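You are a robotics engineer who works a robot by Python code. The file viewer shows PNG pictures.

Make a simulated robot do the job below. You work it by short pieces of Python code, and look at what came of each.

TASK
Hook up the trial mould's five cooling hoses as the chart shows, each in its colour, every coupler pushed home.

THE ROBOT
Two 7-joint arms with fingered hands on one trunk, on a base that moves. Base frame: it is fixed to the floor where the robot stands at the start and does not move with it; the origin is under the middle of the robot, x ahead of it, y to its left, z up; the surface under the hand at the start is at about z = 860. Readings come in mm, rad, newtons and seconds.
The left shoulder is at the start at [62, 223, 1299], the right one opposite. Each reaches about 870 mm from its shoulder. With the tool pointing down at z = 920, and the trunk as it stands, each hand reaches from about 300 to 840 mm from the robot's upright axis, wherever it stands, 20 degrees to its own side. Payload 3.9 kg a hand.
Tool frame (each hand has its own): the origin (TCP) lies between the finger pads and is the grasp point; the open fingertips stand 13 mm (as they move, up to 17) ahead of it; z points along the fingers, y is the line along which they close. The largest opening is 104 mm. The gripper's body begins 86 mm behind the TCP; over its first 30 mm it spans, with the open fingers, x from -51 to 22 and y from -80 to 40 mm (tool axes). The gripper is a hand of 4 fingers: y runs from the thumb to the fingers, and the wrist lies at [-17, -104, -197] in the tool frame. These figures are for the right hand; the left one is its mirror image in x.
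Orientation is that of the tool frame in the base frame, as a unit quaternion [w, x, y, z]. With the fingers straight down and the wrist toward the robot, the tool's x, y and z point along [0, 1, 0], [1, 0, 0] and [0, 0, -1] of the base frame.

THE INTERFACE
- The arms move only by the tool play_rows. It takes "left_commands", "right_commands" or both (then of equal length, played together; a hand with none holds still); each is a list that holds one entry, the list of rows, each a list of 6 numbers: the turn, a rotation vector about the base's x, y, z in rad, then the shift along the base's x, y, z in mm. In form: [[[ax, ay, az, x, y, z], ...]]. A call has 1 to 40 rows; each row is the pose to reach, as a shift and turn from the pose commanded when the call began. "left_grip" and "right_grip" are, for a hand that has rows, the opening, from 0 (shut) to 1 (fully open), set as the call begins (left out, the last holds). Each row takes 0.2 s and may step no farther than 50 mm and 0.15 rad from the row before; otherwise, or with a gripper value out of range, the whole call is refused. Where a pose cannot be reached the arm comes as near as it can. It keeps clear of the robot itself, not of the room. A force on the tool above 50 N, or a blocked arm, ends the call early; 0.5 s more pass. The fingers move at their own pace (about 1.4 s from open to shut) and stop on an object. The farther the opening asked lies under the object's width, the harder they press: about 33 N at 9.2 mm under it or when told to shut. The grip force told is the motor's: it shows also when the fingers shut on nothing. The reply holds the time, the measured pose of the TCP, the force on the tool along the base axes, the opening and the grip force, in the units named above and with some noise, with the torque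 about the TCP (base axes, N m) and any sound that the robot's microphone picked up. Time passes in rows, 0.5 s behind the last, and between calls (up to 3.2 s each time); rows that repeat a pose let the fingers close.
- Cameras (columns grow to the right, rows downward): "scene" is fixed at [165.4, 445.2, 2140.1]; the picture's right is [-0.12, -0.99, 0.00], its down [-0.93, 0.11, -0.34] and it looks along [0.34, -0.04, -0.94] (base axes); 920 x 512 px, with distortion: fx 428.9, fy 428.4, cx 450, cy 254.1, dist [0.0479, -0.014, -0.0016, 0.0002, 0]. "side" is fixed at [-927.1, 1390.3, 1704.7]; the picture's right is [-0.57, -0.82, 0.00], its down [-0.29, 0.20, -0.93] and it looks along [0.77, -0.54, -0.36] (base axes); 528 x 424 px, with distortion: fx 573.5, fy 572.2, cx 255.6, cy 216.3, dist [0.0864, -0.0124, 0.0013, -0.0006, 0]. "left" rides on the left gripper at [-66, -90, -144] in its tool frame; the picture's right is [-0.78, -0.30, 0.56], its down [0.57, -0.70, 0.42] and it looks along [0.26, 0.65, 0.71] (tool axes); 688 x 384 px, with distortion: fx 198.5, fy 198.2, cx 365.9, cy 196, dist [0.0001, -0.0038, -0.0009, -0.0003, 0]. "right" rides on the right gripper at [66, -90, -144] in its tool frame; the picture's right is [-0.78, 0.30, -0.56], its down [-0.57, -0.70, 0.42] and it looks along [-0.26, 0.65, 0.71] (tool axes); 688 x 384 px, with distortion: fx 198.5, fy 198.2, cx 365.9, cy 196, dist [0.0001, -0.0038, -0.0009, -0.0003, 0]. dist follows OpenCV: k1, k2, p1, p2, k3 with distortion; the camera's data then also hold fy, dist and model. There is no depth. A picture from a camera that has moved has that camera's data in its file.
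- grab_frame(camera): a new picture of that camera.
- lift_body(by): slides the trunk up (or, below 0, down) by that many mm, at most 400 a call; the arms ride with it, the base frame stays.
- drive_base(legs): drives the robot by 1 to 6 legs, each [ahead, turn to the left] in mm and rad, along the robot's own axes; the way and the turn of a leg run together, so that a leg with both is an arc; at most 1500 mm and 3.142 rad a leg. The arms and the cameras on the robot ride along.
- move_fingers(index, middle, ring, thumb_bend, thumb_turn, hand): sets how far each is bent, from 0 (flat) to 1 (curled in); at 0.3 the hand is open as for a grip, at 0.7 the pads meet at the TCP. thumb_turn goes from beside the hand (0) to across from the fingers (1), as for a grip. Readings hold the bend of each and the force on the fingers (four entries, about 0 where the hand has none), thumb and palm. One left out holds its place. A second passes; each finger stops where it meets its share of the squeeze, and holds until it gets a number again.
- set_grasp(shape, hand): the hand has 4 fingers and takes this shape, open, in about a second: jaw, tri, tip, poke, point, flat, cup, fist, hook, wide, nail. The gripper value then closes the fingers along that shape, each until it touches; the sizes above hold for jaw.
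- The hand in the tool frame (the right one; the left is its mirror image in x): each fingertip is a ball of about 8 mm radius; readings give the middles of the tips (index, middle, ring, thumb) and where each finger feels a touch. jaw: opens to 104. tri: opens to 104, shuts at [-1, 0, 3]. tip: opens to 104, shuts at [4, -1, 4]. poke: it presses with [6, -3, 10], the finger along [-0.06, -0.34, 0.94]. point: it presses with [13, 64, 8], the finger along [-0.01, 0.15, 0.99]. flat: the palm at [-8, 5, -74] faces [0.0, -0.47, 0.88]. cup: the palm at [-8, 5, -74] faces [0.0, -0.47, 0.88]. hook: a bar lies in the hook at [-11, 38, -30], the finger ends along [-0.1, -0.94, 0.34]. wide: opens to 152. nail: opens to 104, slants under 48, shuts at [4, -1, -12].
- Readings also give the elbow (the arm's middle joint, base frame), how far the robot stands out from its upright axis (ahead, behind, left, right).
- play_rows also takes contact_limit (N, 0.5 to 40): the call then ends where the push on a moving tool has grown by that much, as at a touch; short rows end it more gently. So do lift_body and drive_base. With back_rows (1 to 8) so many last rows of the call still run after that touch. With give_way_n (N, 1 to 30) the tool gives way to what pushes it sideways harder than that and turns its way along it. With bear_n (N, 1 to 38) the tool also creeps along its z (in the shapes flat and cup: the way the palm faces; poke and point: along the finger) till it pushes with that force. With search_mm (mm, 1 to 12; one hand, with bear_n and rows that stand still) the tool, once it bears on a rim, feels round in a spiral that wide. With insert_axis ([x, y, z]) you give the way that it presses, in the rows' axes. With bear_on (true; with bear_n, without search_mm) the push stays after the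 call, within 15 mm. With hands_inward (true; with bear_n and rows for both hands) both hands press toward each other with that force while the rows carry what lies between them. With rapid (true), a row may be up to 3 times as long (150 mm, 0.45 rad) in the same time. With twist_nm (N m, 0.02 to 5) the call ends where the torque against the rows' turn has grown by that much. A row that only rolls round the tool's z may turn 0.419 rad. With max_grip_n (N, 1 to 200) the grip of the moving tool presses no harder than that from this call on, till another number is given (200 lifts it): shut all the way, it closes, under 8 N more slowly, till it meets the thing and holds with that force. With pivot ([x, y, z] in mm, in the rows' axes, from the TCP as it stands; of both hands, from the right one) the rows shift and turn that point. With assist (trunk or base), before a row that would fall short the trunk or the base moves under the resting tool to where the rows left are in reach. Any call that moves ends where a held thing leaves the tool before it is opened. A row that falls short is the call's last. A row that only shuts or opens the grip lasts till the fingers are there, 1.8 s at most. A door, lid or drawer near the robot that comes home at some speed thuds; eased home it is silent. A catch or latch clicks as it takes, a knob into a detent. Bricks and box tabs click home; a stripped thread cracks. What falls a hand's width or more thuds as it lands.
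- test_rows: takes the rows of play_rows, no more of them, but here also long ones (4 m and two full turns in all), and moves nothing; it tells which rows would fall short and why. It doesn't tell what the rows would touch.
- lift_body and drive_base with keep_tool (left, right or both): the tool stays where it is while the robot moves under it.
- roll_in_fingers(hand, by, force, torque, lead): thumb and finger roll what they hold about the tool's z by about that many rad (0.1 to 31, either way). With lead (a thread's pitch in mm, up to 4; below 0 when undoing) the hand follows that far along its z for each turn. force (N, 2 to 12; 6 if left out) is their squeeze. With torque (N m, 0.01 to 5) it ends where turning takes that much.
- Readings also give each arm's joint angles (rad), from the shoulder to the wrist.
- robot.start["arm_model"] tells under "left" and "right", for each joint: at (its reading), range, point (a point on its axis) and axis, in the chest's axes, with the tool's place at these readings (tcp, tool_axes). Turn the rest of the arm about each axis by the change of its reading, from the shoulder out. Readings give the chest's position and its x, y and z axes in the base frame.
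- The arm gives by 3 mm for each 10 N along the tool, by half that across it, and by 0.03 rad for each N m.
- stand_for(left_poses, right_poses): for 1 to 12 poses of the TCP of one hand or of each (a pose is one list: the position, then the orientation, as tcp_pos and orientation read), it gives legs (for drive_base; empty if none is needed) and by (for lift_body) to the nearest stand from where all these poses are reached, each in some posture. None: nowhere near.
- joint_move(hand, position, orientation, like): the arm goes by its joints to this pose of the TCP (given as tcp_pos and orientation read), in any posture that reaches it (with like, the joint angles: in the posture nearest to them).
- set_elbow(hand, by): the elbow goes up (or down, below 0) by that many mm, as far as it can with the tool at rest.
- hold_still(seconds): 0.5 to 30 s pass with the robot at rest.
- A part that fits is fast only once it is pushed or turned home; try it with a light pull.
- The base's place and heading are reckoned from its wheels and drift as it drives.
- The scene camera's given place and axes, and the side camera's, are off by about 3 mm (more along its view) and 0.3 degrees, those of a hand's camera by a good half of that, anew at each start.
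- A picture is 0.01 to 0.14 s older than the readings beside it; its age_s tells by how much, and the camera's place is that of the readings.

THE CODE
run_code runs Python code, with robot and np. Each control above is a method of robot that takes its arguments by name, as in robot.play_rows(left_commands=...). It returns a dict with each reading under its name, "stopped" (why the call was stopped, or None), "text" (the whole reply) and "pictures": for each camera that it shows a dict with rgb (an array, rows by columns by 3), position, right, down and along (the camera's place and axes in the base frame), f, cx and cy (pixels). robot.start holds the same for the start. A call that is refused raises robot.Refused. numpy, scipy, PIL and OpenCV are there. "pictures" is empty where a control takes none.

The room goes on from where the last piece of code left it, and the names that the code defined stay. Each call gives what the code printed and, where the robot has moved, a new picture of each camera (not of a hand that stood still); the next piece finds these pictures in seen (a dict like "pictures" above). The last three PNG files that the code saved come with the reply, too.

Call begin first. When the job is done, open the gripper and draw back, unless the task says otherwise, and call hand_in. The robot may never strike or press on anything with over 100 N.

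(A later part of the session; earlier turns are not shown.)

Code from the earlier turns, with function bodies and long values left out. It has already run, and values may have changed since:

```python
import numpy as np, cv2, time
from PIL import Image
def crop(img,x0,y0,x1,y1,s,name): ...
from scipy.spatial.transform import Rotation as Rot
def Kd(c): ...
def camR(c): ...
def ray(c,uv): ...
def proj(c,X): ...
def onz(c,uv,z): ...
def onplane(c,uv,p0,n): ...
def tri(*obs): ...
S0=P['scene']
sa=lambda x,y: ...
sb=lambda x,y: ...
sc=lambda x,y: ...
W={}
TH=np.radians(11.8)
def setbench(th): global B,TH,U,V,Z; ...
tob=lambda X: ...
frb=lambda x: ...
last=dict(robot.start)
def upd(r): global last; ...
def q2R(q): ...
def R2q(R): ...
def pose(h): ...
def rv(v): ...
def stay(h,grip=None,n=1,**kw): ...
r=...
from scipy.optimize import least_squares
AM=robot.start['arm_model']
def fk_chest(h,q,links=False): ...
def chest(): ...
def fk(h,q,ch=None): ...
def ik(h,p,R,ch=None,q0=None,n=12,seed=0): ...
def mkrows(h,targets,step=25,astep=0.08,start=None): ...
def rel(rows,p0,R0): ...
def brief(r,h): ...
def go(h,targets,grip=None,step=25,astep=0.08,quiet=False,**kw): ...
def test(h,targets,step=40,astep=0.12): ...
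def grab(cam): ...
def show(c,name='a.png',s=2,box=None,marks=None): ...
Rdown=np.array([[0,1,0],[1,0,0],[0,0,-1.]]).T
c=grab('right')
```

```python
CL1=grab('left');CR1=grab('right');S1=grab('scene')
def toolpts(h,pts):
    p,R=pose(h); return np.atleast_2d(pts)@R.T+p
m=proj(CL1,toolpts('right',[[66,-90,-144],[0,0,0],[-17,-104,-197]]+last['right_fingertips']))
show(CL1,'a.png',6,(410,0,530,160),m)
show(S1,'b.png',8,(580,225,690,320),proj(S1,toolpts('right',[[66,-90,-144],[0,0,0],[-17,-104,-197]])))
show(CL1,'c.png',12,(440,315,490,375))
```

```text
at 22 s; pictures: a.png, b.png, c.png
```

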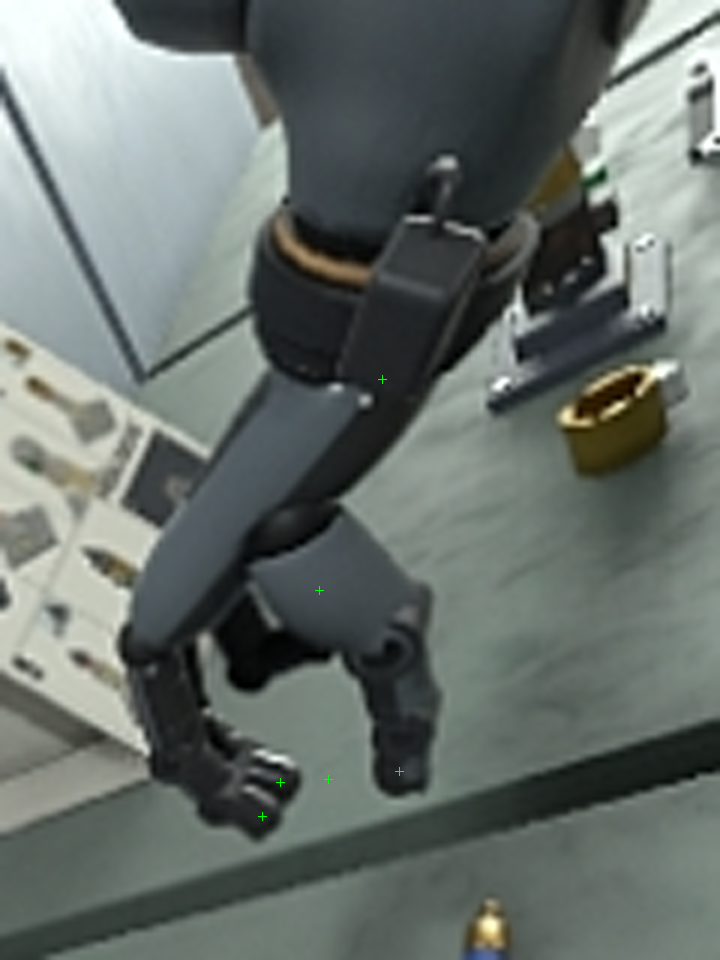

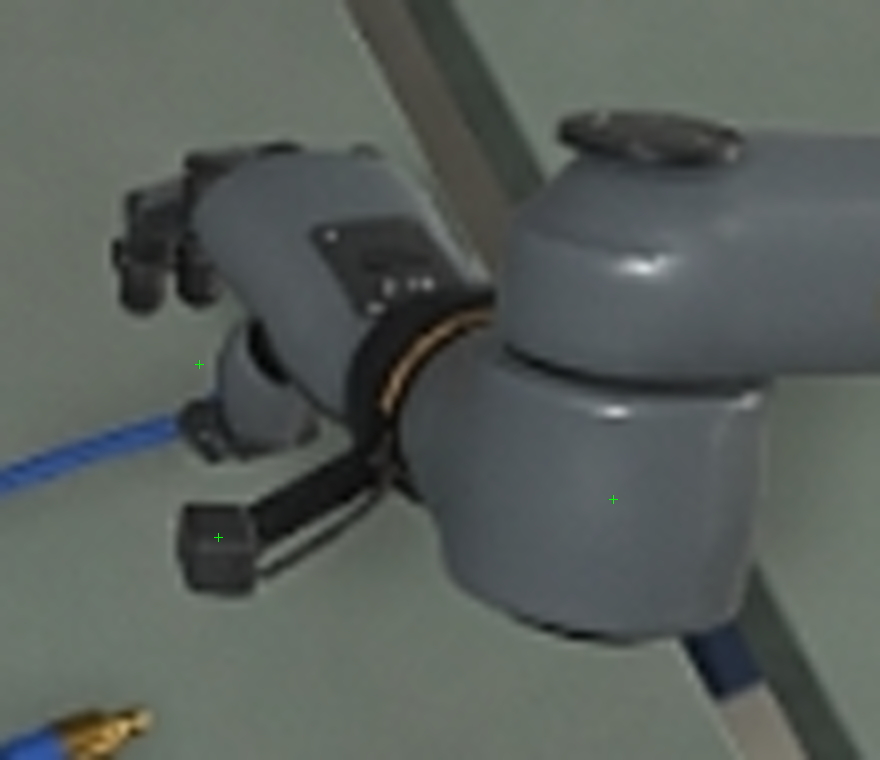

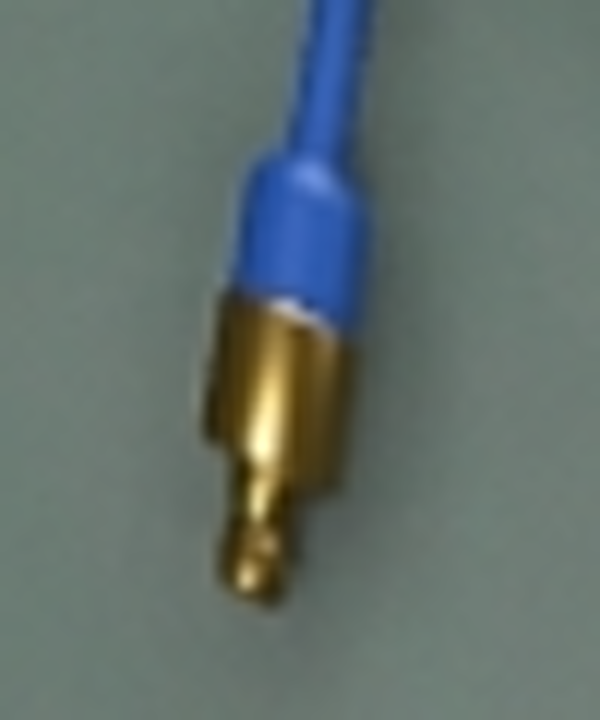

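```python
def un(box,s): return lambda x,y:(box[0]+(x+.5)/s-.5,box[1]+(y+.5)/s-.5)
f=un((440,315),12)
pp=[tob(onz(CL1,f(*p),868.5)) for p in [(255,603),(275,468),(293,315),(315,165),(213,370),(352,400),(300,60),(365,70),(222,550),(292,560)]]
for p in pp: print(p)
Rb=B@Rdown
test('right',[(frb([400,-170,960]),Rb)])
go('right',[(frb([400,-170,960]),Rb)])
CR2=grab('right');show(CR2,'a.png',2)
```

```text
[471.1 305.8 868.5]
[470.9 289.1 868.5]
[471.2 269.4 868.5]
[470.9 248.9 868.5]
[481.2 280.4 868.5]
[461.8 277.  868.5]
[475.1 235.2 868.5]
[465.5 233.7 868.5]
[476.4 301.5 868.5]
[467.  298.9 868.5]
every row is in reach
right fingertips at the last pose, as now bent (base frame): [[445.0, -72.0, 955.0], [450.0, -92.0, 955.0], [423.0, -117.0, 1013.0], [400.0, -91.0, 956.0]]
[right] t=23.5 uvz=[ 395.7 -170.7  960. ] F=[-0.4  0.5  0.2] gap=29.5 gf=0.0 stop=None
at 24 s; pictures: scene, right, side, a.png
```

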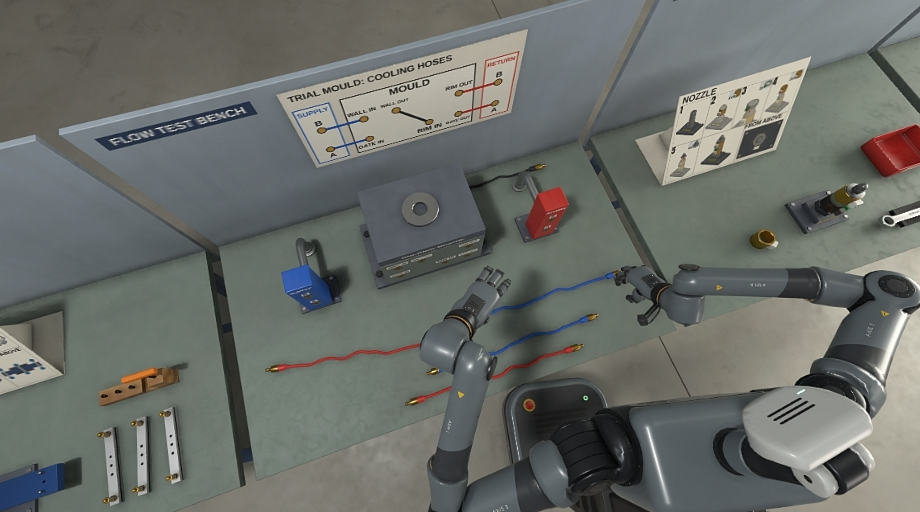

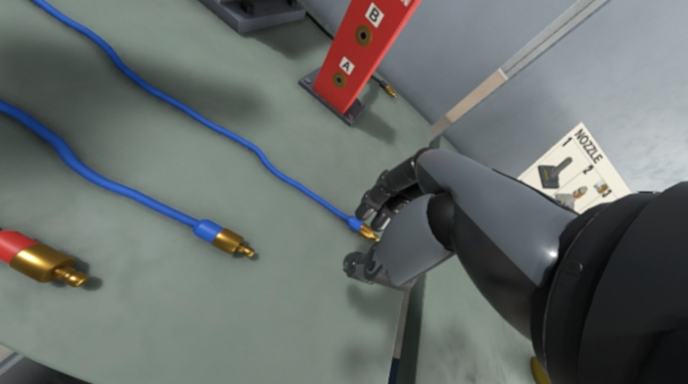

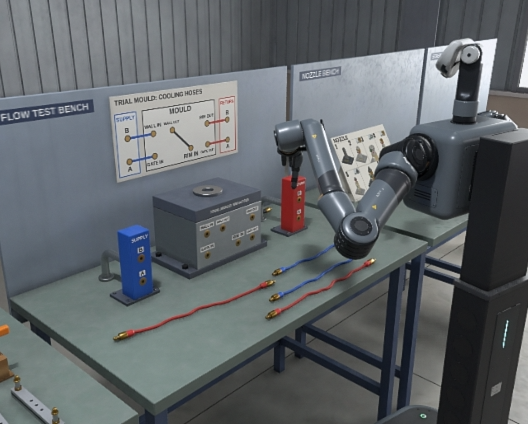

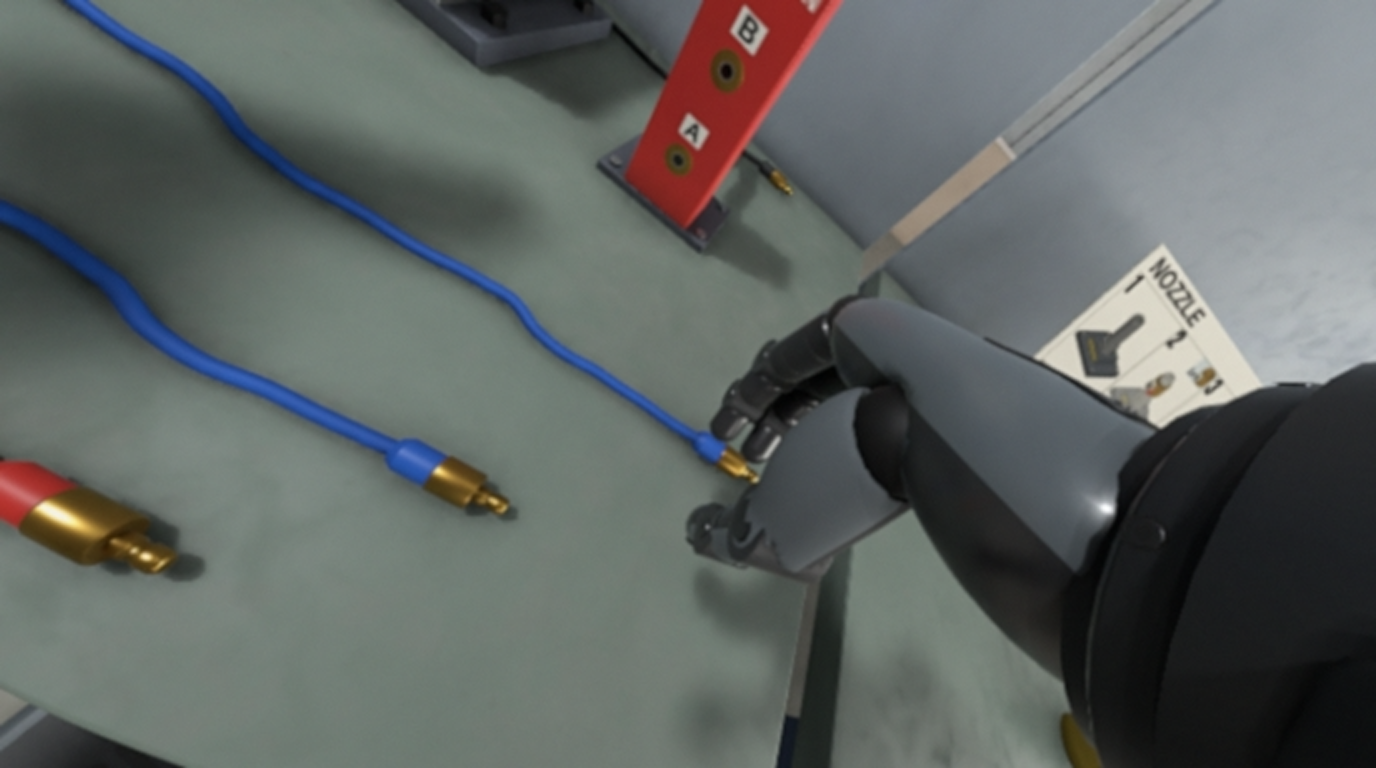

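```python
def Rgrip(h,yaw,al=10,roll=0,pitch=0):
    s=1 if h=='right' else -1
    y=np.radians(yaw);a=np.radians(al)
    d=np.array([np.cos(y),np.sin(y),0]);x=s*(np.cos(a)*d+np.sin(a)*Z);z=np.sin(a)*d-np.cos(a)*Z
    R=np.array([x,np.cross(z,x),z]).T
    R=rv(d*s*np.radians(roll))@R
    R=rv(np.cross(d,Z)*np.radians(pitch))@R
    return B@R
for h in ['right','left']: print(tob(Rgrip(h,0,10,30)@[-17,-104,-197]),tob(Rgrip(h,0,10,30)@[66*(1 if h=='right' else -1),-90,-144]))
def chest_at(ub,vb,dz=0,hd=0): return (frb([ub,vb,1297+dz]),rv([0,0,TH+hd]))
keys={'b1L':([472,265,875],90,0),'SA':([630,678,925],0,30),'b1R':([510,240,875],-90,0),'GI':([630,421,925],0,30),'r1R':([445,372,875],-100,0),'RA':([630,-46,925],0,30),'r1L':([450,390,875],90,0),'GO':([630,210,925],0,30),'b2L':([372,400,875],90,0),'r2R':([300,15,875],-90,0),'RI':([630,280,925],0,30)}
t0=time.time()
for ub in [0]:
  for k,(p,yaw,ro) in keys.items():
    for h in ['left','right']:
        s=ik(h,frb(p),Rgrip(h,yaw,10,ro),chest_at(ub,315),n=8)
        print(ub,k,h,[(round(m,2),np.round(q,1).tolist(),tob(e).round().tolist()) for m,q,e in s[:2]])
print(time.time()-t0)
```

```text
[-51.   -5.5 217.5] [ 40.    1.3 177.7]
[-17.5   8.4 222.6] [ 40.   -1.3 177.7]
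0 b1L left [(np.float64(0.29), [1.3, -0.0, -1.5, 0.7, 1.9, -1.7, -2.1], [344.0, 438.0, 1209.0]), (np.float64(0.17), [1.3, -0.1, -2.0, 0.2, -0.8, 1.7, 0.6], [327.0, 413.0, 1194.0])]
0 b1L right [(np.float64(0.54), [-0.0, 0.3, -0.7, 2.0, -0.2, -1.2, 0.8], [77.0, 32.0, 1013.0]), (np.float64(0.49), [0.3, 0.7, -1.0, 2.0, 0.0, -1.2, 1.3], [163.0, -67.0, 1071.0])]
0 SA left [(np.float64(0.93), [1.1, 1.2, -1.4, 1.1, -1.6, 1.1, -1.3], [272.0, 757.0, 1274.0]), (np.float64(0.35), [1.6, 1.1, -2.2, 1.5, 1.7, -0.7, 2.3], [307.0, 720.0, 1363.0])]
0 SA right []
0 b1R left [(np.float64(0.79), [0.8, 0.5, -1.4, 1.7, 0.2, -1.2, 1.7], [299.0, 617.0, 1125.0]), (np.float64(0.68), [1.3, 0.5, -1.9, 1.8, 0.4, -1.0, 2.2], [363.0, 595.0, 1232.0])]
0 b1R right [(np.float64(0.32), [1.3, 0.3, -1.6, 1.0, 1.9, -1.7, -2.2], [367.0, 97.0, 1226.0]), (np.float64(0.31), [1.3, 0.3, -1.8, 0.6, -1.1, 1.7, 0.5], [364.0, 111.0, 1216.0])]
0 GI left [(np.float64(0.84), [1.3, 0.7, -1.6, 1.2, -1.7, 1.2, -0.7], [356.0, 646.0, 1280.0]), (np.float64(0.24), [0.6, 0.2, -0.5, 1.4, 0.3, -1.8, 2.2], [263.0, 558.0, 1075.0])]
0 GI right [(np.float64(0.48), [1.4, 0.1, -1.6, 0.6, -1.6, 1.3, -0.7], [364.0, 174.0, 1253.0]), (np.float64(0.26), [1.1, 0.0, -1.1, 1.0, 0.8, -1.5, 2.7], [338.0, 163.0, 1176.0])]
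0 r1R left [(np.float64(0.45), [-0.1, 0.3, -0.7, 2.1, -0.0, -1.1, 0.6], [50.0, 606.0, 1015.0]), (np.float64(0.41), [0.2, 0.8, -1.0, 2.1, 0.1, -1.0, 1.1], [138.0, 715.0, 1076.0])]
0 r1R right [(np.float64(0.41), [1.3, 0.1, -1.5, 1.0, 1.9, -1.6, -1.8], [355.0, 151.0, 1208.0]), (np.float64(0.4), [1.3, 0.1, -1.7, 0.6, -1.0, 1.6, 0.9], [350.0, 167.0, 1203.0])]
0 RA left []
0 RA right [(np.float64(0.94), [1.1, 1.2, -1.4, 1.1, -1.6, 1.1, -1.3], [274.0, -126.0, 1277.0]), (np.float64(0.37), [1.6, 1.1, -2.2, 1.5, 1.7, -0.7, 2.3], [306.0, -92.0, 1361.0])]
0 r1L left [(np.float64(0.43), [1.3, 0.5, -1.6, 1.4, 1.9, -1.6, -2.0], [366.0, 583.0, 1237.0]), (np.float64(0.42), [1.3, 0.5, -1.8, 1.0, -1.1, 1.6, 0.8], [366.0, 574.0, 1230.0])]
0 r1L right [(np.float64(0.64), [0.7, 0.5, -1.4, 1.9, 0.1, -1.3, 1.7], [269.0, 1.0, 1098.0]), (np.float64(0.59), [0.2, 0.2, -1.0, 1.8, -0.3, -1.3, 1.2], [140.0, 65.0, 1016.0])]
0 GO left [(np.float64(0.49), [1.4, 0.1, -1.6, 0.6, -1.6, 1.3, -0.7], [364.0, 457.0, 1253.0]), (np.float64(0.27), [1.1, 0.0, -1.1, 1.0, 0.8, -1.5, 2.7], [338.0, 468.0, 1175.0])]
0 GO right [(np.float64(0.84), [1.3, 0.7, -1.6, 1.2, -1.7, 1.2, -0.7], [356.0, -15.0, 1279.0]), (np.float64(0.24), [0.6, 0.2, -0.5, 1.4, 0.3, -1.8, 2.2], [264.0, 72.0, 1075.0])]
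0 b2L left [(np.float64(0.55), [1.3, 0.6, -1.8, 1.4, -1.2, 1.5, 1.0], [358.0, 619.0, 1241.0]), (np.float64(0.54), [1.2, 0.7, -1.6, 1.8, 1.9, -1.5, -1.8], [355.0, 630.0, 1241.0])]
0 b2L right [(np.float64(0.6), [0.0, 0.2, -1.2, 1.9, -0.4, -1.3, 1.3], [91.0, 58.0, 1009.0]), (np.float64(0.55), [0.4, 0.4, -1.4, 2.0, -0.2, -1.4, 1.6], [189.0, 12.0, 1042.0])]
0 r2R left [(np.float64(0.11), [0.6, -0.3, -1.6, 1.3, -0.0, -1.5, 1.9], [215.0, 412.0, 1074.0]), (np.float64(0.04), [1.5, -0.4, -1.7, 1.2, -2.4, 1.3, -1.0], [299.0, 346.0, 1237.0])]
0 r2R right [(np.float64(0.55), [1.0, 1.3, -1.7, 1.8, -1.5, 1.5, 0.7], [241.0, -150.0, 1275.0]), (np.float64(0.33), [1.0, 1.3, -1.6, 2.2, 1.6, -1.5, -2.1], [233.0, -155.0, 1281.0])]
0 RI left [(np.float64(0.75), [1.4, 0.4, -1.6, 0.9, -1.6, 1.2, -0.6], [377.0, 531.0, 1268.0]), (np.float64(0.34), [0.9, 0.1, -0.9, 1.2, 0.6, -1.7, 2.6], [316.0, 516.0, 1128.0])]
0 RI right [(np.float64(0.82), [1.4, 0.6, -1.6, 1.1, -1.7, 1.2, -0.6], [372.0, 37.0, 1276.0]), (np.float64(0.28), [0.7, 0.2, -0.7, 1.3, 0.5, -1.7, 2.5], [293.0, 78.0, 1101.0])]
20.505356073379517
at 24 s; pictures: none, as the robot has not moved
```

```python
go('right',[(frb([390,-200,1100]),None),(frb([380,-250,1200]),Rgrip('right',20,10,10))])
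print(last['right_joint angles'])
go('left',[(frb([400,330,1300]),None)])
s=ik('left',frb([400,300,1250]),Rgrip('left',-20,10,10),n=12)
for m,q,e in s: print(round(m,2),q,tob(e))
```

```text
[right] t=28.3 uvz=[ 382.6 -250.7 1201.2] F=[ 0.3  0.1 -0.5] gap=29.5 gf=0.1 stop=None
[1.478, 1.447, -1.031, 2.238, -1.669, 1.805, -0.974]
[left] t=29.9 uvz=[ 400.1  328.8 1299.3] F=[-0.1  0.   0. ] gap=103.6 gf=0.0 stop=None
0.14 [ 1.5  2.4 -1.1  2.4 -1.4  1.7 -1.4] [  56.4  455.9 1416.1]
0.04 [ 1.2 -0.4  0.8  2.4 -1.5 -2.  -0. ] [ 336.6   16.7 1207.3]
0.01 [-0.8  1.5  1.3  2.2 -1.7  2.  -1.3] [ 118.5  493.5 1334.5]
0.0 [ 2.8 -0.4  2.4  2.4 -2.2 -0.9  0.3] [ 169.7  -50.7 1487.6]
at 30 s; pictures: scene, right, left, side
```

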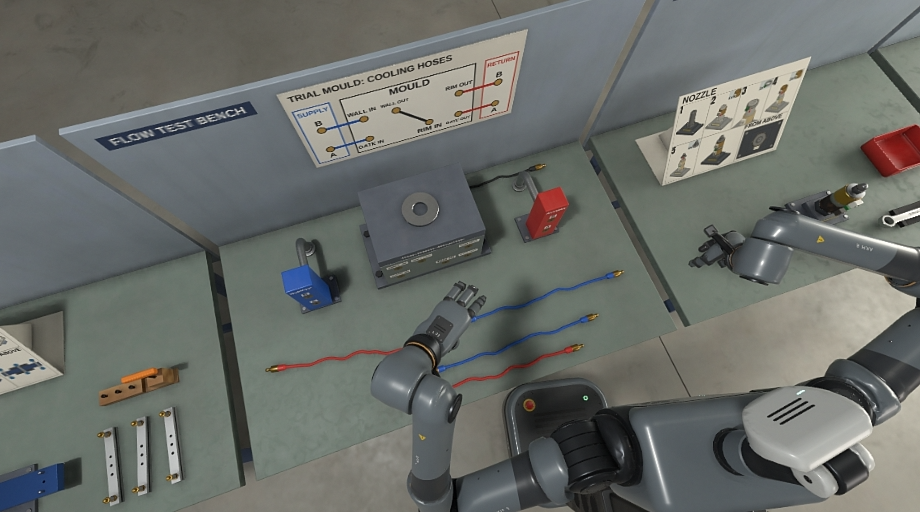

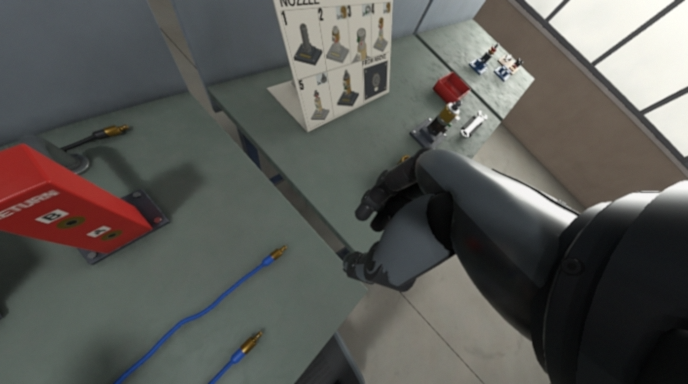

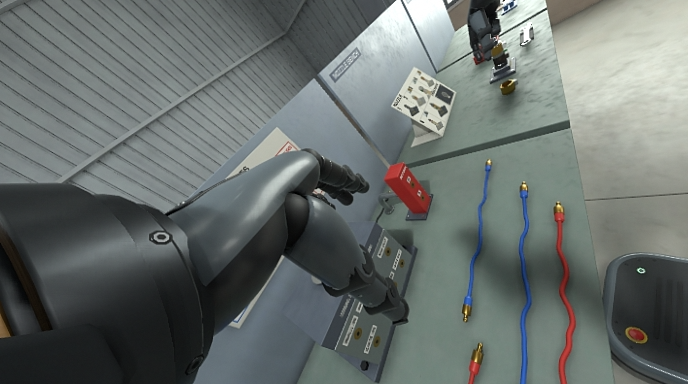

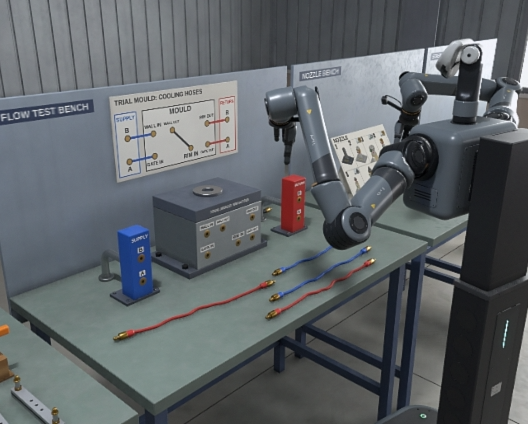

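```python
S2=grab('scene');D2=grab('side')
r=upd(robot.drive_base(legs=[[0,float(TH+np.pi/2+0.002)],[315,0]]))
print(r['stopped'],r['robot x, y, heading'],tob(r['chest position']))
c,Rc=chest()
p=c+Rc@np.array([430,250,-70]);R=Rc@B.T@Rgrip('left',-20,10,10)
s=ik('left',p,R,q0=np.array([1.48,1.45,-1.03,2.24,-1.67,1.8,-0.97]),n=0);print(s)
r=upd(robot.joint_move(hand='left',position=p.tolist(),orientation=R2q(R),like=s[0][1].tolist()))
print(r['stopped'],r['left_joint angles'],r['left_elbow'])
```

```text
None [-99.3, 300.3, 1.877] [ -35.1  314.9 1297.3]
[(np.float64(0.2865101021376222), array([ 1.9,  1.7, -1.5,  2.2, -1.6,  1.7, -1. ]), array([-600.8,  305.4, 1429.1]))]
None [1.747, 1.724, -1.344, 2.206, -1.593, 1.747, -1.047] [-602.1, 306.8, 1423.8]
at 43 s; pictures: scene, right, left, side
```

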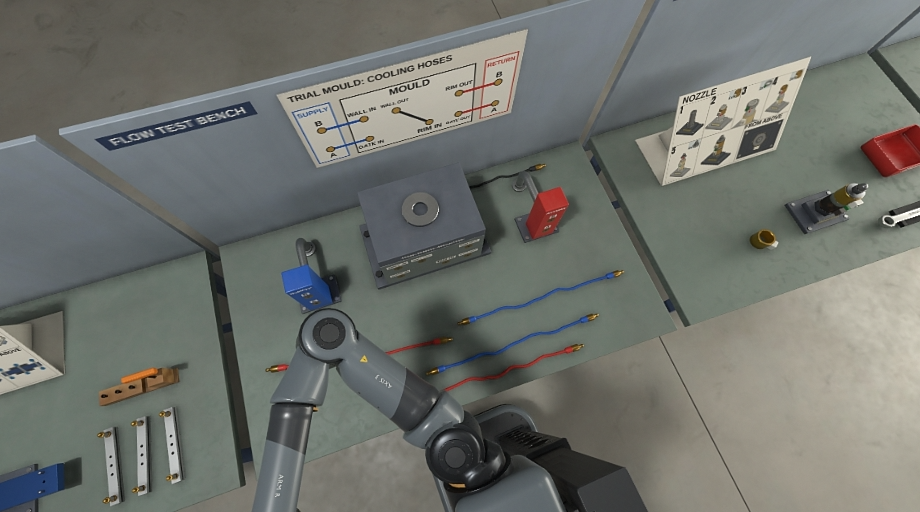

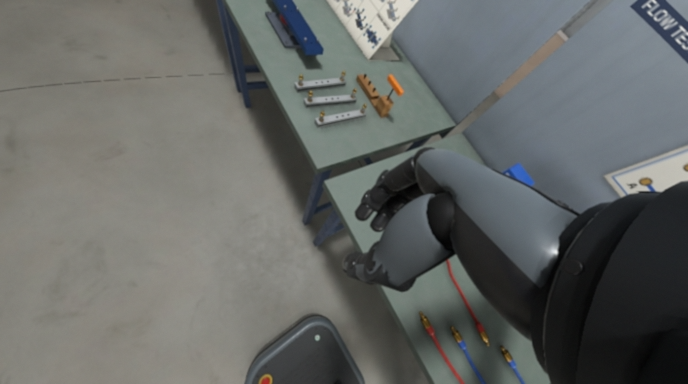

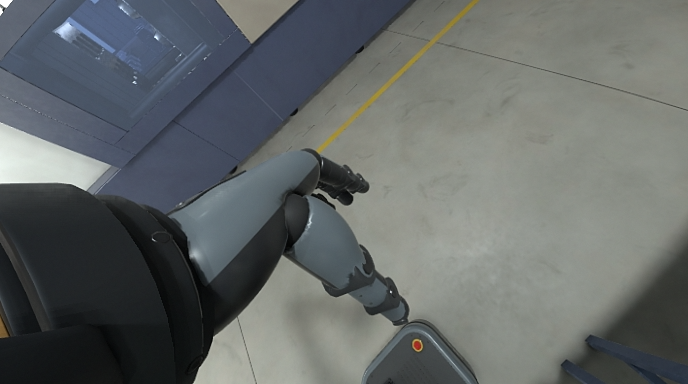

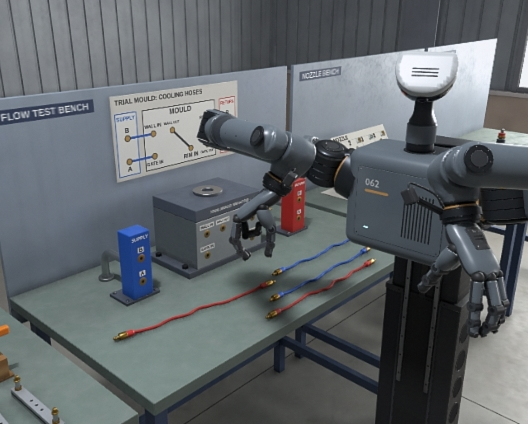

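```python
def basepose():
    x,y,h=last['robot x, y, heading']; b=tob([x,y,0]); return b[0].round(1),b[1].round(1),round(float(np.degrees(h-TH)),2)
r=upd(robot.drive_base(legs=[[0,float((TH-last['robot x, y, heading'][2])*0.95)]]))
print(r['stopped'],basepose())
if abs(basepose()[2])>1.5:
    r=upd(robot.drive_base(legs=[[0,float(-np.radians(basepose()[2]))]]));print(basepose())
r=upd(robot.drive_base(legs=[[float(20-basepose()[0]),0]]));print(r['stopped'],basepose())
upd(robot.set_grasp(shape='tri',hand='left'));r=stay('left',0.3);print(r['text'])
```

```text
None (np.float64(-33.9), np.float64(315.1), 2.01)
(np.float64(-37.1), np.float64(313.7), -0.17)
None (np.float64(23.3), np.float64(315.3), -0.11)
t: 53.2
left_tcp_pos: [330.0, 644.6, 1226.9]
left_orientation: [0.078, 0.064, 0.991, -0.092]
left_ft_force: [0.4, -0.2, -0.6]
left_mean force: [-0.14, 0.05, 0.1]
left_torque: [-0.02, 0.01, 0.0]
left_finger_gap: 28.7
left_grip_force: 0.1
left_shape: tri
left_bend: [0.58, 0.58, 0.95, 0.59, 1.0]
left_finger forces: [0.1, 0.1, 0.1, 0.0, 0.0, 0.0]
left_fingertips: [[-9.1, 23.4, 4.1], [11.4, 22.4, 3.9], [29.5, -7.4, -54.0], [0.1, -23.9, 2.6]]
left_joint angles: [1.742, 1.723, -1.342, 2.204, -1.593, 1.745, -1.045]
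left_elbow: [16.5, 815.5, 1422.0]
right_tcp_pos: [407.8, 235.8, 1198.5]
right_orientation: [-0.114, 0.924, 0.362, 0.049]
right_ft_force: [0.8, -0.5, -0.9]
right_mean force: [0.28, 0.04, 0.14]
right_torque: [-0.03, 0.02, 0.02]
right_finger_gap: 29.5
right_grip_force: 0.0
right_shape: tri
right_bend: [0.58, 0.58, 0.95, 0.59, 1.0]
right_finger forces: [0.1, 0.0, 0.1, 0.0, 0.1, 0.0]
right_fingertips: [[8.6, 23.3, 3.8], [-10.8, 23.8, 4.3], [-30.1, -6.7, -54.0], [0.3, -23.5, 3.1]]
right_joint angles: [1.464, 1.443, -1.033, 2.243, -1.681, 1.798, -0.972]
right_elbow: [280.0, -89.5, 1388.2]
left joints allow a turn about the tool's z of: [1.396, -4.712]
trunk travel left (down, up): [-751.0, 189.0]
robot x, y, heading: [-42.1, 313.3, 0.204]
stands out: [468.0, 243.0, 555.0, 524.0]
chest position: [-41.1, 313.1, 1297.3]
chest axes: [[0.9795, 0.2015, -0.0002], [-0.2015, 0.9795, 0.0], [0.0002, 0.0001, 1.0]]
at 53 s; pictures: scene, right, left, side
```

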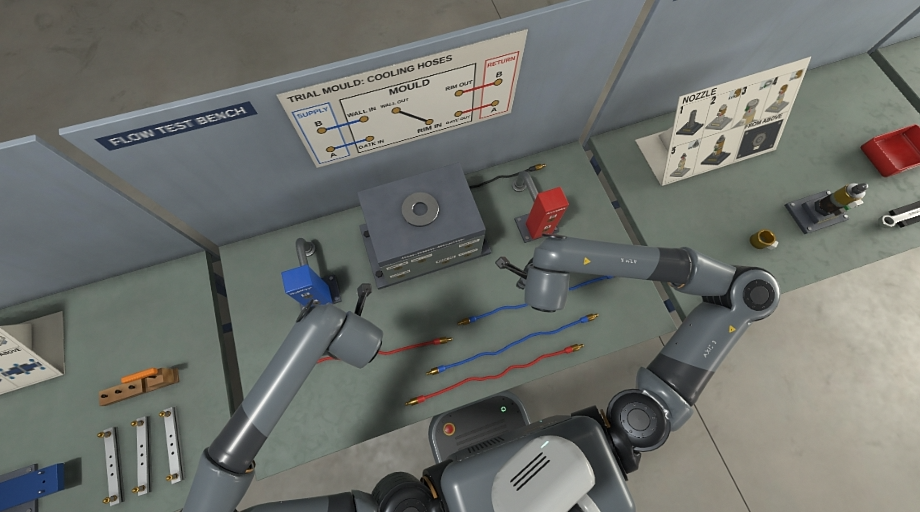

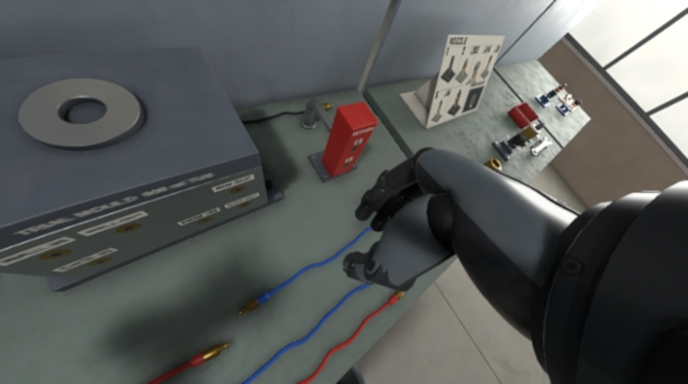

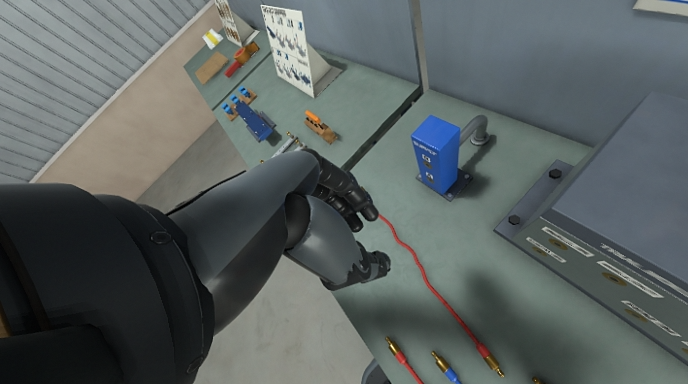

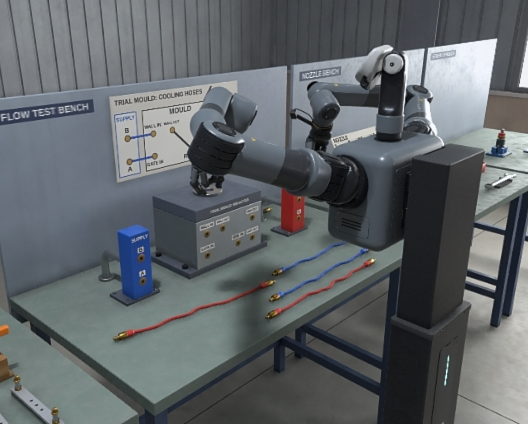

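```python
go('right',[(frb([380,-60,1200]),None)])
views=[]
plan=[([540,740,1020],0,45,10),([560,660,970],0,50,0),([560,520,970],0,50,0),([560,430,980],-10,50,0)]
test('left',[(frb(p),Rgrip('left',y,a,ro)) for p,y,a,ro in plan])
for p,y,a,ro in plan:
    go('left',[(frb(p),Rgrip('left',y,a,ro))]); robot.hold_still(seconds=0.5); views.append(('left',grab('left')))
    print(last['left_joint angles'],tob(last['left_elbow']))
Image.fromarray(np.vstack([np.hstack([views[0][1]['rgb'],views[1][1]['rgb']]),np.hstack([views[2][1]['rgb'],views[3][1]['rgb']])])).save('a.png')
```

```text
[right] t=55.6 uvz=[ 381.   -60.7 1198.8] F=[-0.1 -0.7  0. ] gap=29.5 gf=0.0 stop=None
every row is in reach
left fingertips at the last pose, as now bent (base frame): [[469.0, 559.0, 984.0], [456.0, 559.0, 969.0], [400.0, 527.0, 991.0], [464.0, 511.0, 978.0]]
[left] t=59.0 uvz=[ 541.5  743.6 1019.9] F=[ 0.7 -0.4  0.3] gap=29.9 gf=0.1 stop=None
[1.189, 1.791, -1.607, 2.124, -2.55, 1.04, -0.141] [ 161.7  811.9 1373. ]
[left] t=60.9 uvz=[560.  655.9 970.8] F=[ 0.1 -0.  -0.3] gap=29.9 gf=0.1 stop=None
[1.176, 1.333, -1.688, 2.065, -2.81, 1.475, 0.138] [ 273.   776.1 1313.1]
[left] t=63.7 uvz=[560.3 520.9 967.2] F=[-0.2 -0.1 -0.4] gap=29.9 gf=0.0 stop=None
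[1.316, 0.915, -1.733, 1.96, -2.642, 1.749, 0.265] [ 359.6  690.  1289.3]
[left] t=65.5 uvz=[557.9 431.  981.9] F=[ 0.4 -0.8  0.4] gap=29.9 gf=0.1 stop=None
[1.541, 0.672, -1.885, 1.913, -2.501, 1.684, 0.347] [ 393.1  609.9 1324.1]
at 66 s; pictures: scene, right, left, side, a.png
```

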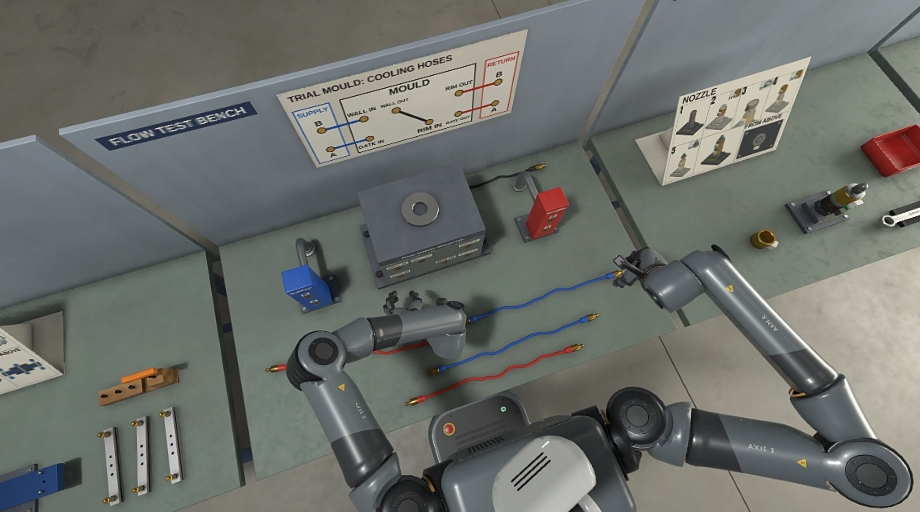

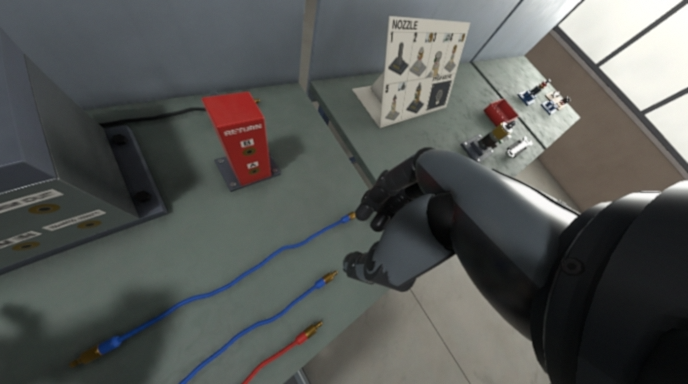

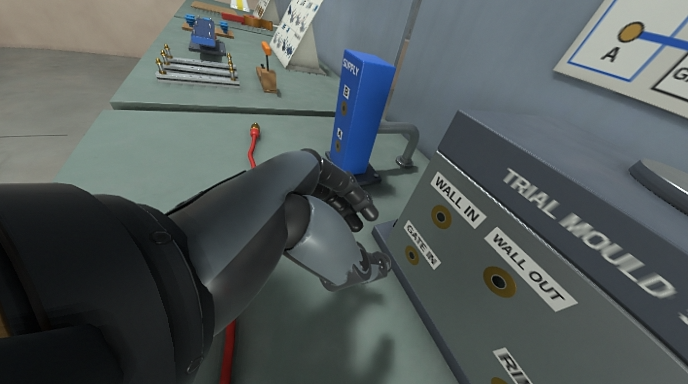

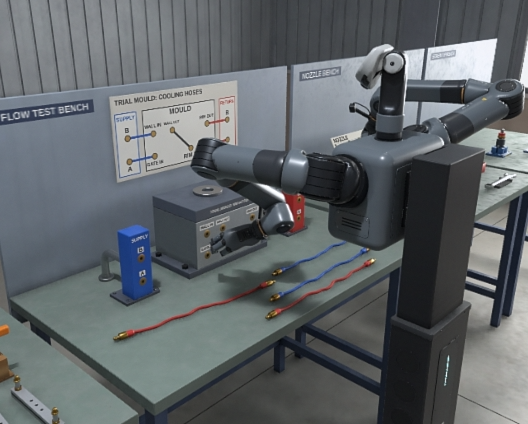

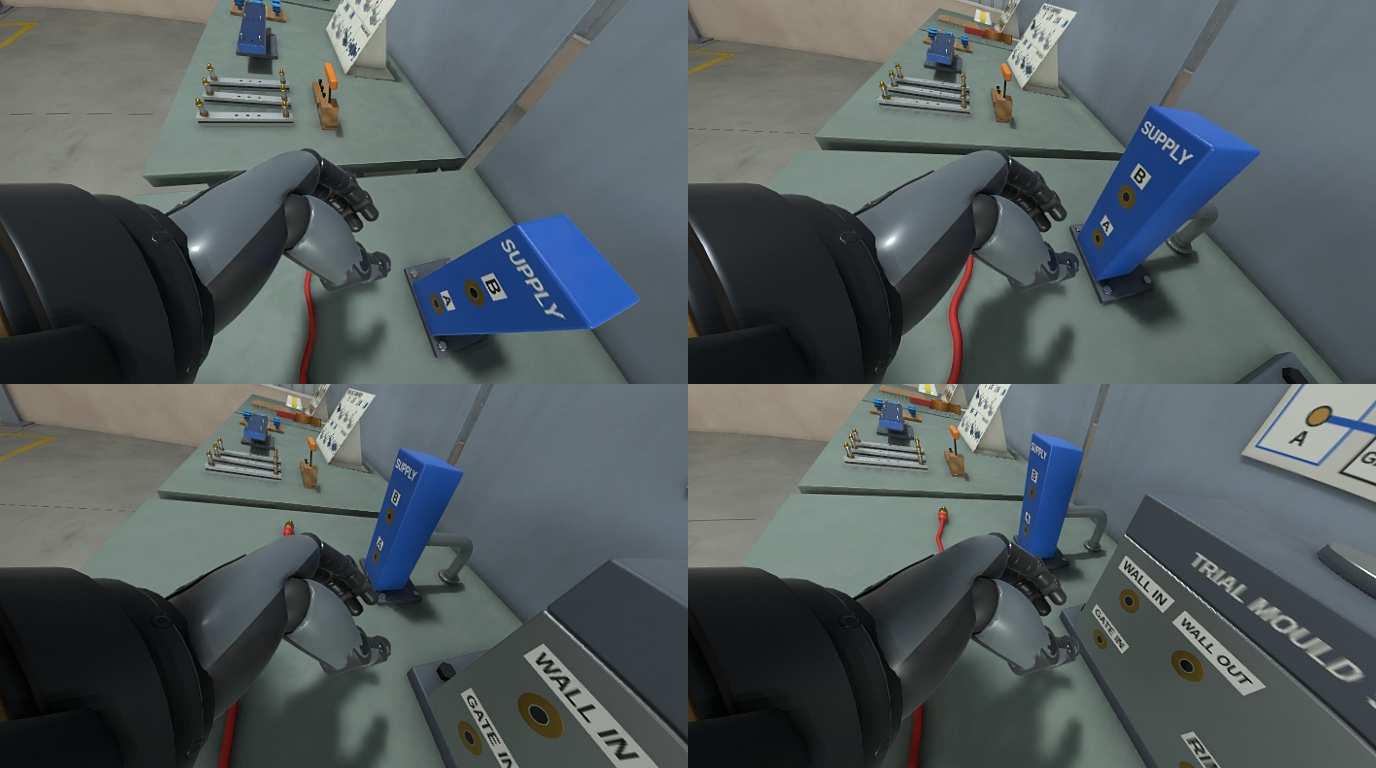

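```python
def rectify(c,p0,ax1,ax2,r1,r2,s):
    # image of plane: columns along ax1 (r1 range), rows along ax2 (r2 range), s px/mm
    a=np.arange(r1[0],r1[1],1/s);b=np.arange(r2[0],r2[1],1/s)
    A,Bb=np.meshgrid(a,b);X=np.array(p0)+A[...,None]*np.array(ax1)+Bb[...,None]*np.array(ax2)
    Xc=(X-np.array(c['position']))@camR(c);z=Xc[...,2];ok=z>1;z=np.where(ok,z,1)
    x=Xc[...,0]/z;y=Xc[...,1]/z;k1,k2,p1,p2,_=c['dist'];r=x*x+y*y;ok&=r<5.5;g=1+k1*r+k2*r*r
    mx=(x*g+2*p1*x*y+p2*(r+2*x*x))*c['f']+c['cx'];my=(y*g+p1*(r+2*y*y)+2*p2*x*y)*c['fy']+c['cy']
    mx[~ok]=-10
    return cv2.remap(np.ascontiguousarray(c['rgb']),mx.astype(np.float32),my.astype(np.float32),cv2.INTER_CUBIC)
PORT={'SA':[655,678,920],'SB':[655,678,995],'GI':[655,421,920],'WI':[655,421,995],'WO':[655,351,995],'RI':[655,281,920],'GO':[655,211,920],'RO':[655,211,995],'RA':[655,-46,920],'RB':[655,-46,995]}
PORT={k:np.array(v,float) for k,v in PORT.items()}
def sheet(ims,ncol,name):
    h=max(i.shape[0] for i in ims);w=max(i.shape[1] for i in ims);nr=-(-len(ims)//ncol)
    out=np.zeros((nr*(h+4),ncol*(w+4),3),np.uint8)
    for i,im in enumerate(ims): out[i//ncol*(h+4):i//ncol*(h+4)+im.shape[0],i%ncol*(w+4):i%ncol*(w+4)+im.shape[1]]=im
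    Image.fromarray(out).save(name)
views.append(('left',grab('left')))
ims=[]
for k in ['SA','SB','GI','WI','WO']:
    for h,c in views:
        im=rectify(c,frb(PORT[k]),-V,-Z,(-35,35),(-35,35),3);cv2.drawMarker(im,(105,105),(0,255,0),0,9,1);ims.append(im)
sheet(ims,5,'a.png')
print(views[3][1]['position'],views[4][1]['position'])
```

```text
[ 393.2  445.9 1124.9] [ 393.2  445.9 1124.9]
at 66 s; pictures: a.png
```

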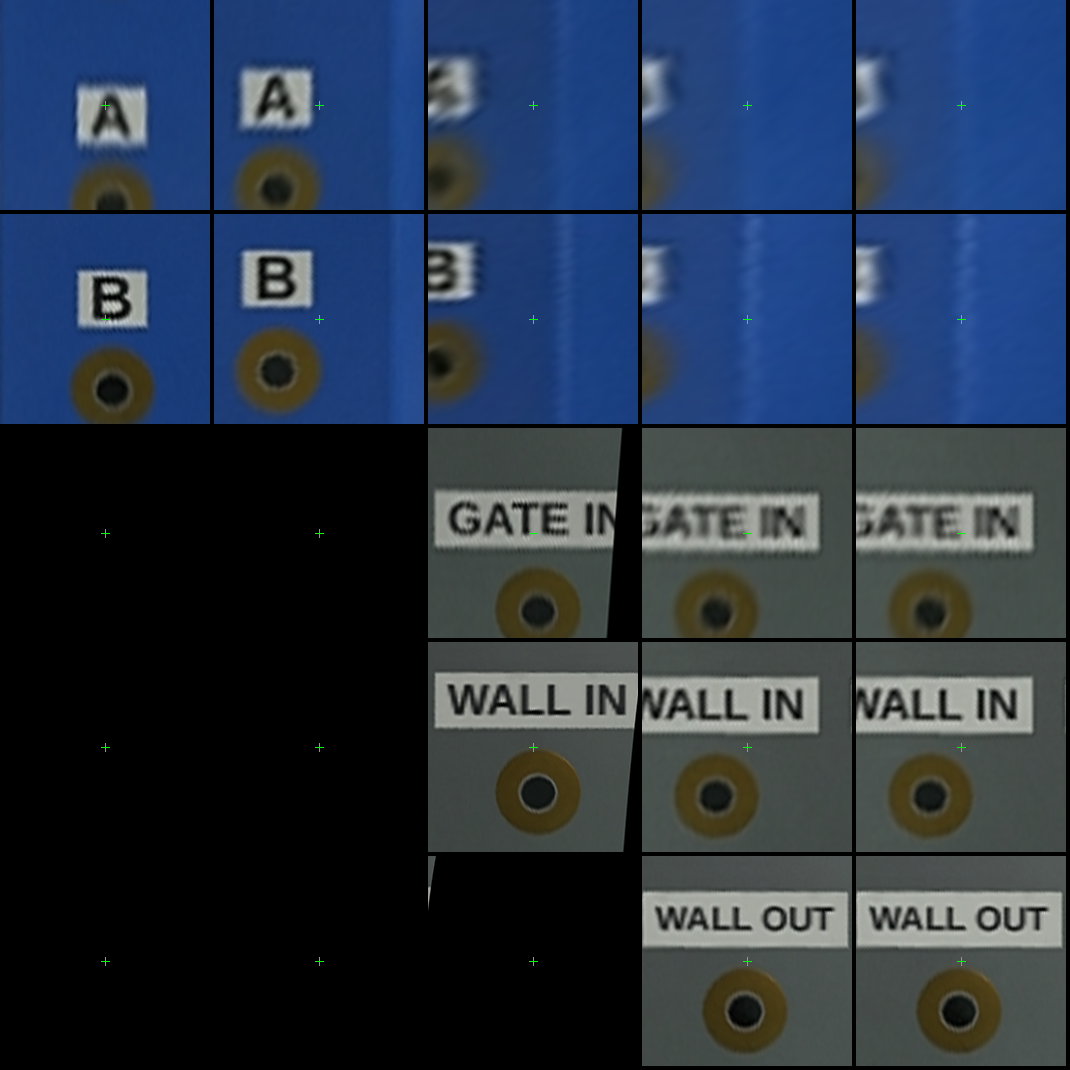

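```python
def findring(c,Pb,win=22,s=4,rad=13):
    # Pb bench coords guess -> offset in the face plane, score
    im=rectify(c,frb(Pb),-V,-Z,(-win-20,win+20),(-win-20,win+20),s).astype(np.float32)
    tot=im.sum(2)+20;y=(im[...,0]-im[...,2])/tot
    y=np.clip((y-0.04)/0.16,0,1)
    n=int(18*s);g=np.hypot(*np.meshgrid(np.arange(-n,n+1),np.arange(-n,n+1)))/s
    T=(np.clip((rad-g)*2+.5,0,1)*np.clip((g-6)*2+.5,0,1)).astype(np.float32)
    m=cv2.matchTemplate(y.astype(np.float32),T,cv2.TM_CCOEFF_NORMED);m[~np.isfinite(m)]=0
    j,i=np.unravel_index(m.argmax(),m.shape);sc_=m[j,i];di=dj=0
    if 0<i<m.shape[1]-1 and 0<j<m.shape[0]-1:
        di=.5*(m[j,i-1]-m[j,i+1])/(m[j,i-1]-2*m[j,i]+m[j,i+1]+1e-9);dj=.5*(m[j-1,i]-m[j+1,i])/(m[j-1,i]-2*m[j,i]+m[j+1,i]+1e-9)
    a=(i+di+n)/s-win-20;b=(j+dj+n)/s-win-20
    return np.array(Pb)+np.array([0,-a,-b]),float(sc_)
def survey(keys,views,it=2,thr=0.8,verbose=True):
    res={}
    for k in keys:
        for _ in range(it):
            obs=[]
            for i,(h,c) in enumerate(views):
                Xc=(frb(PORT[k])-c['position'])@camR(c)
                if Xc[2]<20: continue
                X,s_=findring(c,PORT[k])
                if s_>thr: obs.append((i,c,proj(c,frb(X)),s_,X))
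            if len(obs)>=2:
                X,e=tri(*[(c,uv) for i,c,uv,s_,_x in obs]);PORT[k]=tob(X)
        if verbose: print(k,PORT[k],[(i,round(s_,2)) for i,c,uv,s_,_x in obs],e if len(obs)>=2 else [o[4] for o in obs])
        res[k]=obs
    return res
views=views[:4]
for k in PORT: PORT[k]=PORT[k]+[-17,-5,0]
OB=survey(['SA','SB','GI','WI','WO'],views)
```

```text
SA [638. 673. 920.] [(2, 0.89)] [array([638. , 653. , 896.4])]
SB [638. 673. 995.] [] []
GI [631.  421.2 925.2] [(2, 0.86), (3, 0.85)] [0.4, 0.4]
WI [631.  421.2 998.8] [(2, 0.88), (3, 0.88)] [0.4, 0.4]
WO [638. 346. 995.] [(3, 0.97)] [array([638. , 352.2, 992.5])]
at 66 s; pictures: none, as the robot has not moved
```

```python
ims=[]
for k,g in [('SA',[631,678,925]),('SB',[631,678,999]),('GI',[631,421,925]),('WI',[631,421,999]),('WO',[631,351,999])]:
    PORT[k]=np.array(g,float)
    for h,c in views:
        print(k,findring(c,PORT[k],win=15,rad=12))
        im=rectify(c,frb(PORT[k]),-V,-Z,(-25,25),(-25,25),4);cv2.drawMarker(im,(100,100),(0,255,0),0,9,1);ims.append(im)
sheet(ims,4,'a.png')
```

```text
SA (array([631. , 676.5, 927.2]), 0.6532604098320007)
SA (array([631. , 674.2, 923.6]), 0.6958256959915161)
SA (array([631. , 672.9, 924.3]), 0.46005284786224365)
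SA (array([631. , 675.6, 922.4]), 0.4382896423339844)
SB (array([ 631. ,  676.3, 1001.2]), 0.8145110607147217)
SB (array([631. , 673.9, 997.4]), 0.8377141356468201)
SB (array([631. , 671.2, 998.8]), 0.5540177226066589)
SB (array([631. , 674.5, 996.7]), 0.4675598740577698)
GI (array([631., 438., 942.]), 0.0)
GI (array([631., 438., 942.]), 0.0)
GI (array([631. , 421.2, 926.3]), 0.965130627155304)
GI (array([631. , 421.3, 924.7]), 0.9386498332023621)
WI (array([ 631.,  438., 1016.]), 0.0)
WI (array([ 631.,  438., 1016.]), 0.0)
WI (array([631. , 421.2, 999.5]), 0.9812476634979248)
WI (array([631. , 421.2, 998.4]), 0.9751327037811279)
WO (array([ 631.,  368., 1016.]), 0.0)
WO (array([ 631.,  368., 1016.]), 0.0)
WO (array([ 631.,  368., 1016.]), 0.0)
WO (array([631. , 352.4, 998.2]), 0.9841344356536865)
at 66 s; pictures: a.png
```

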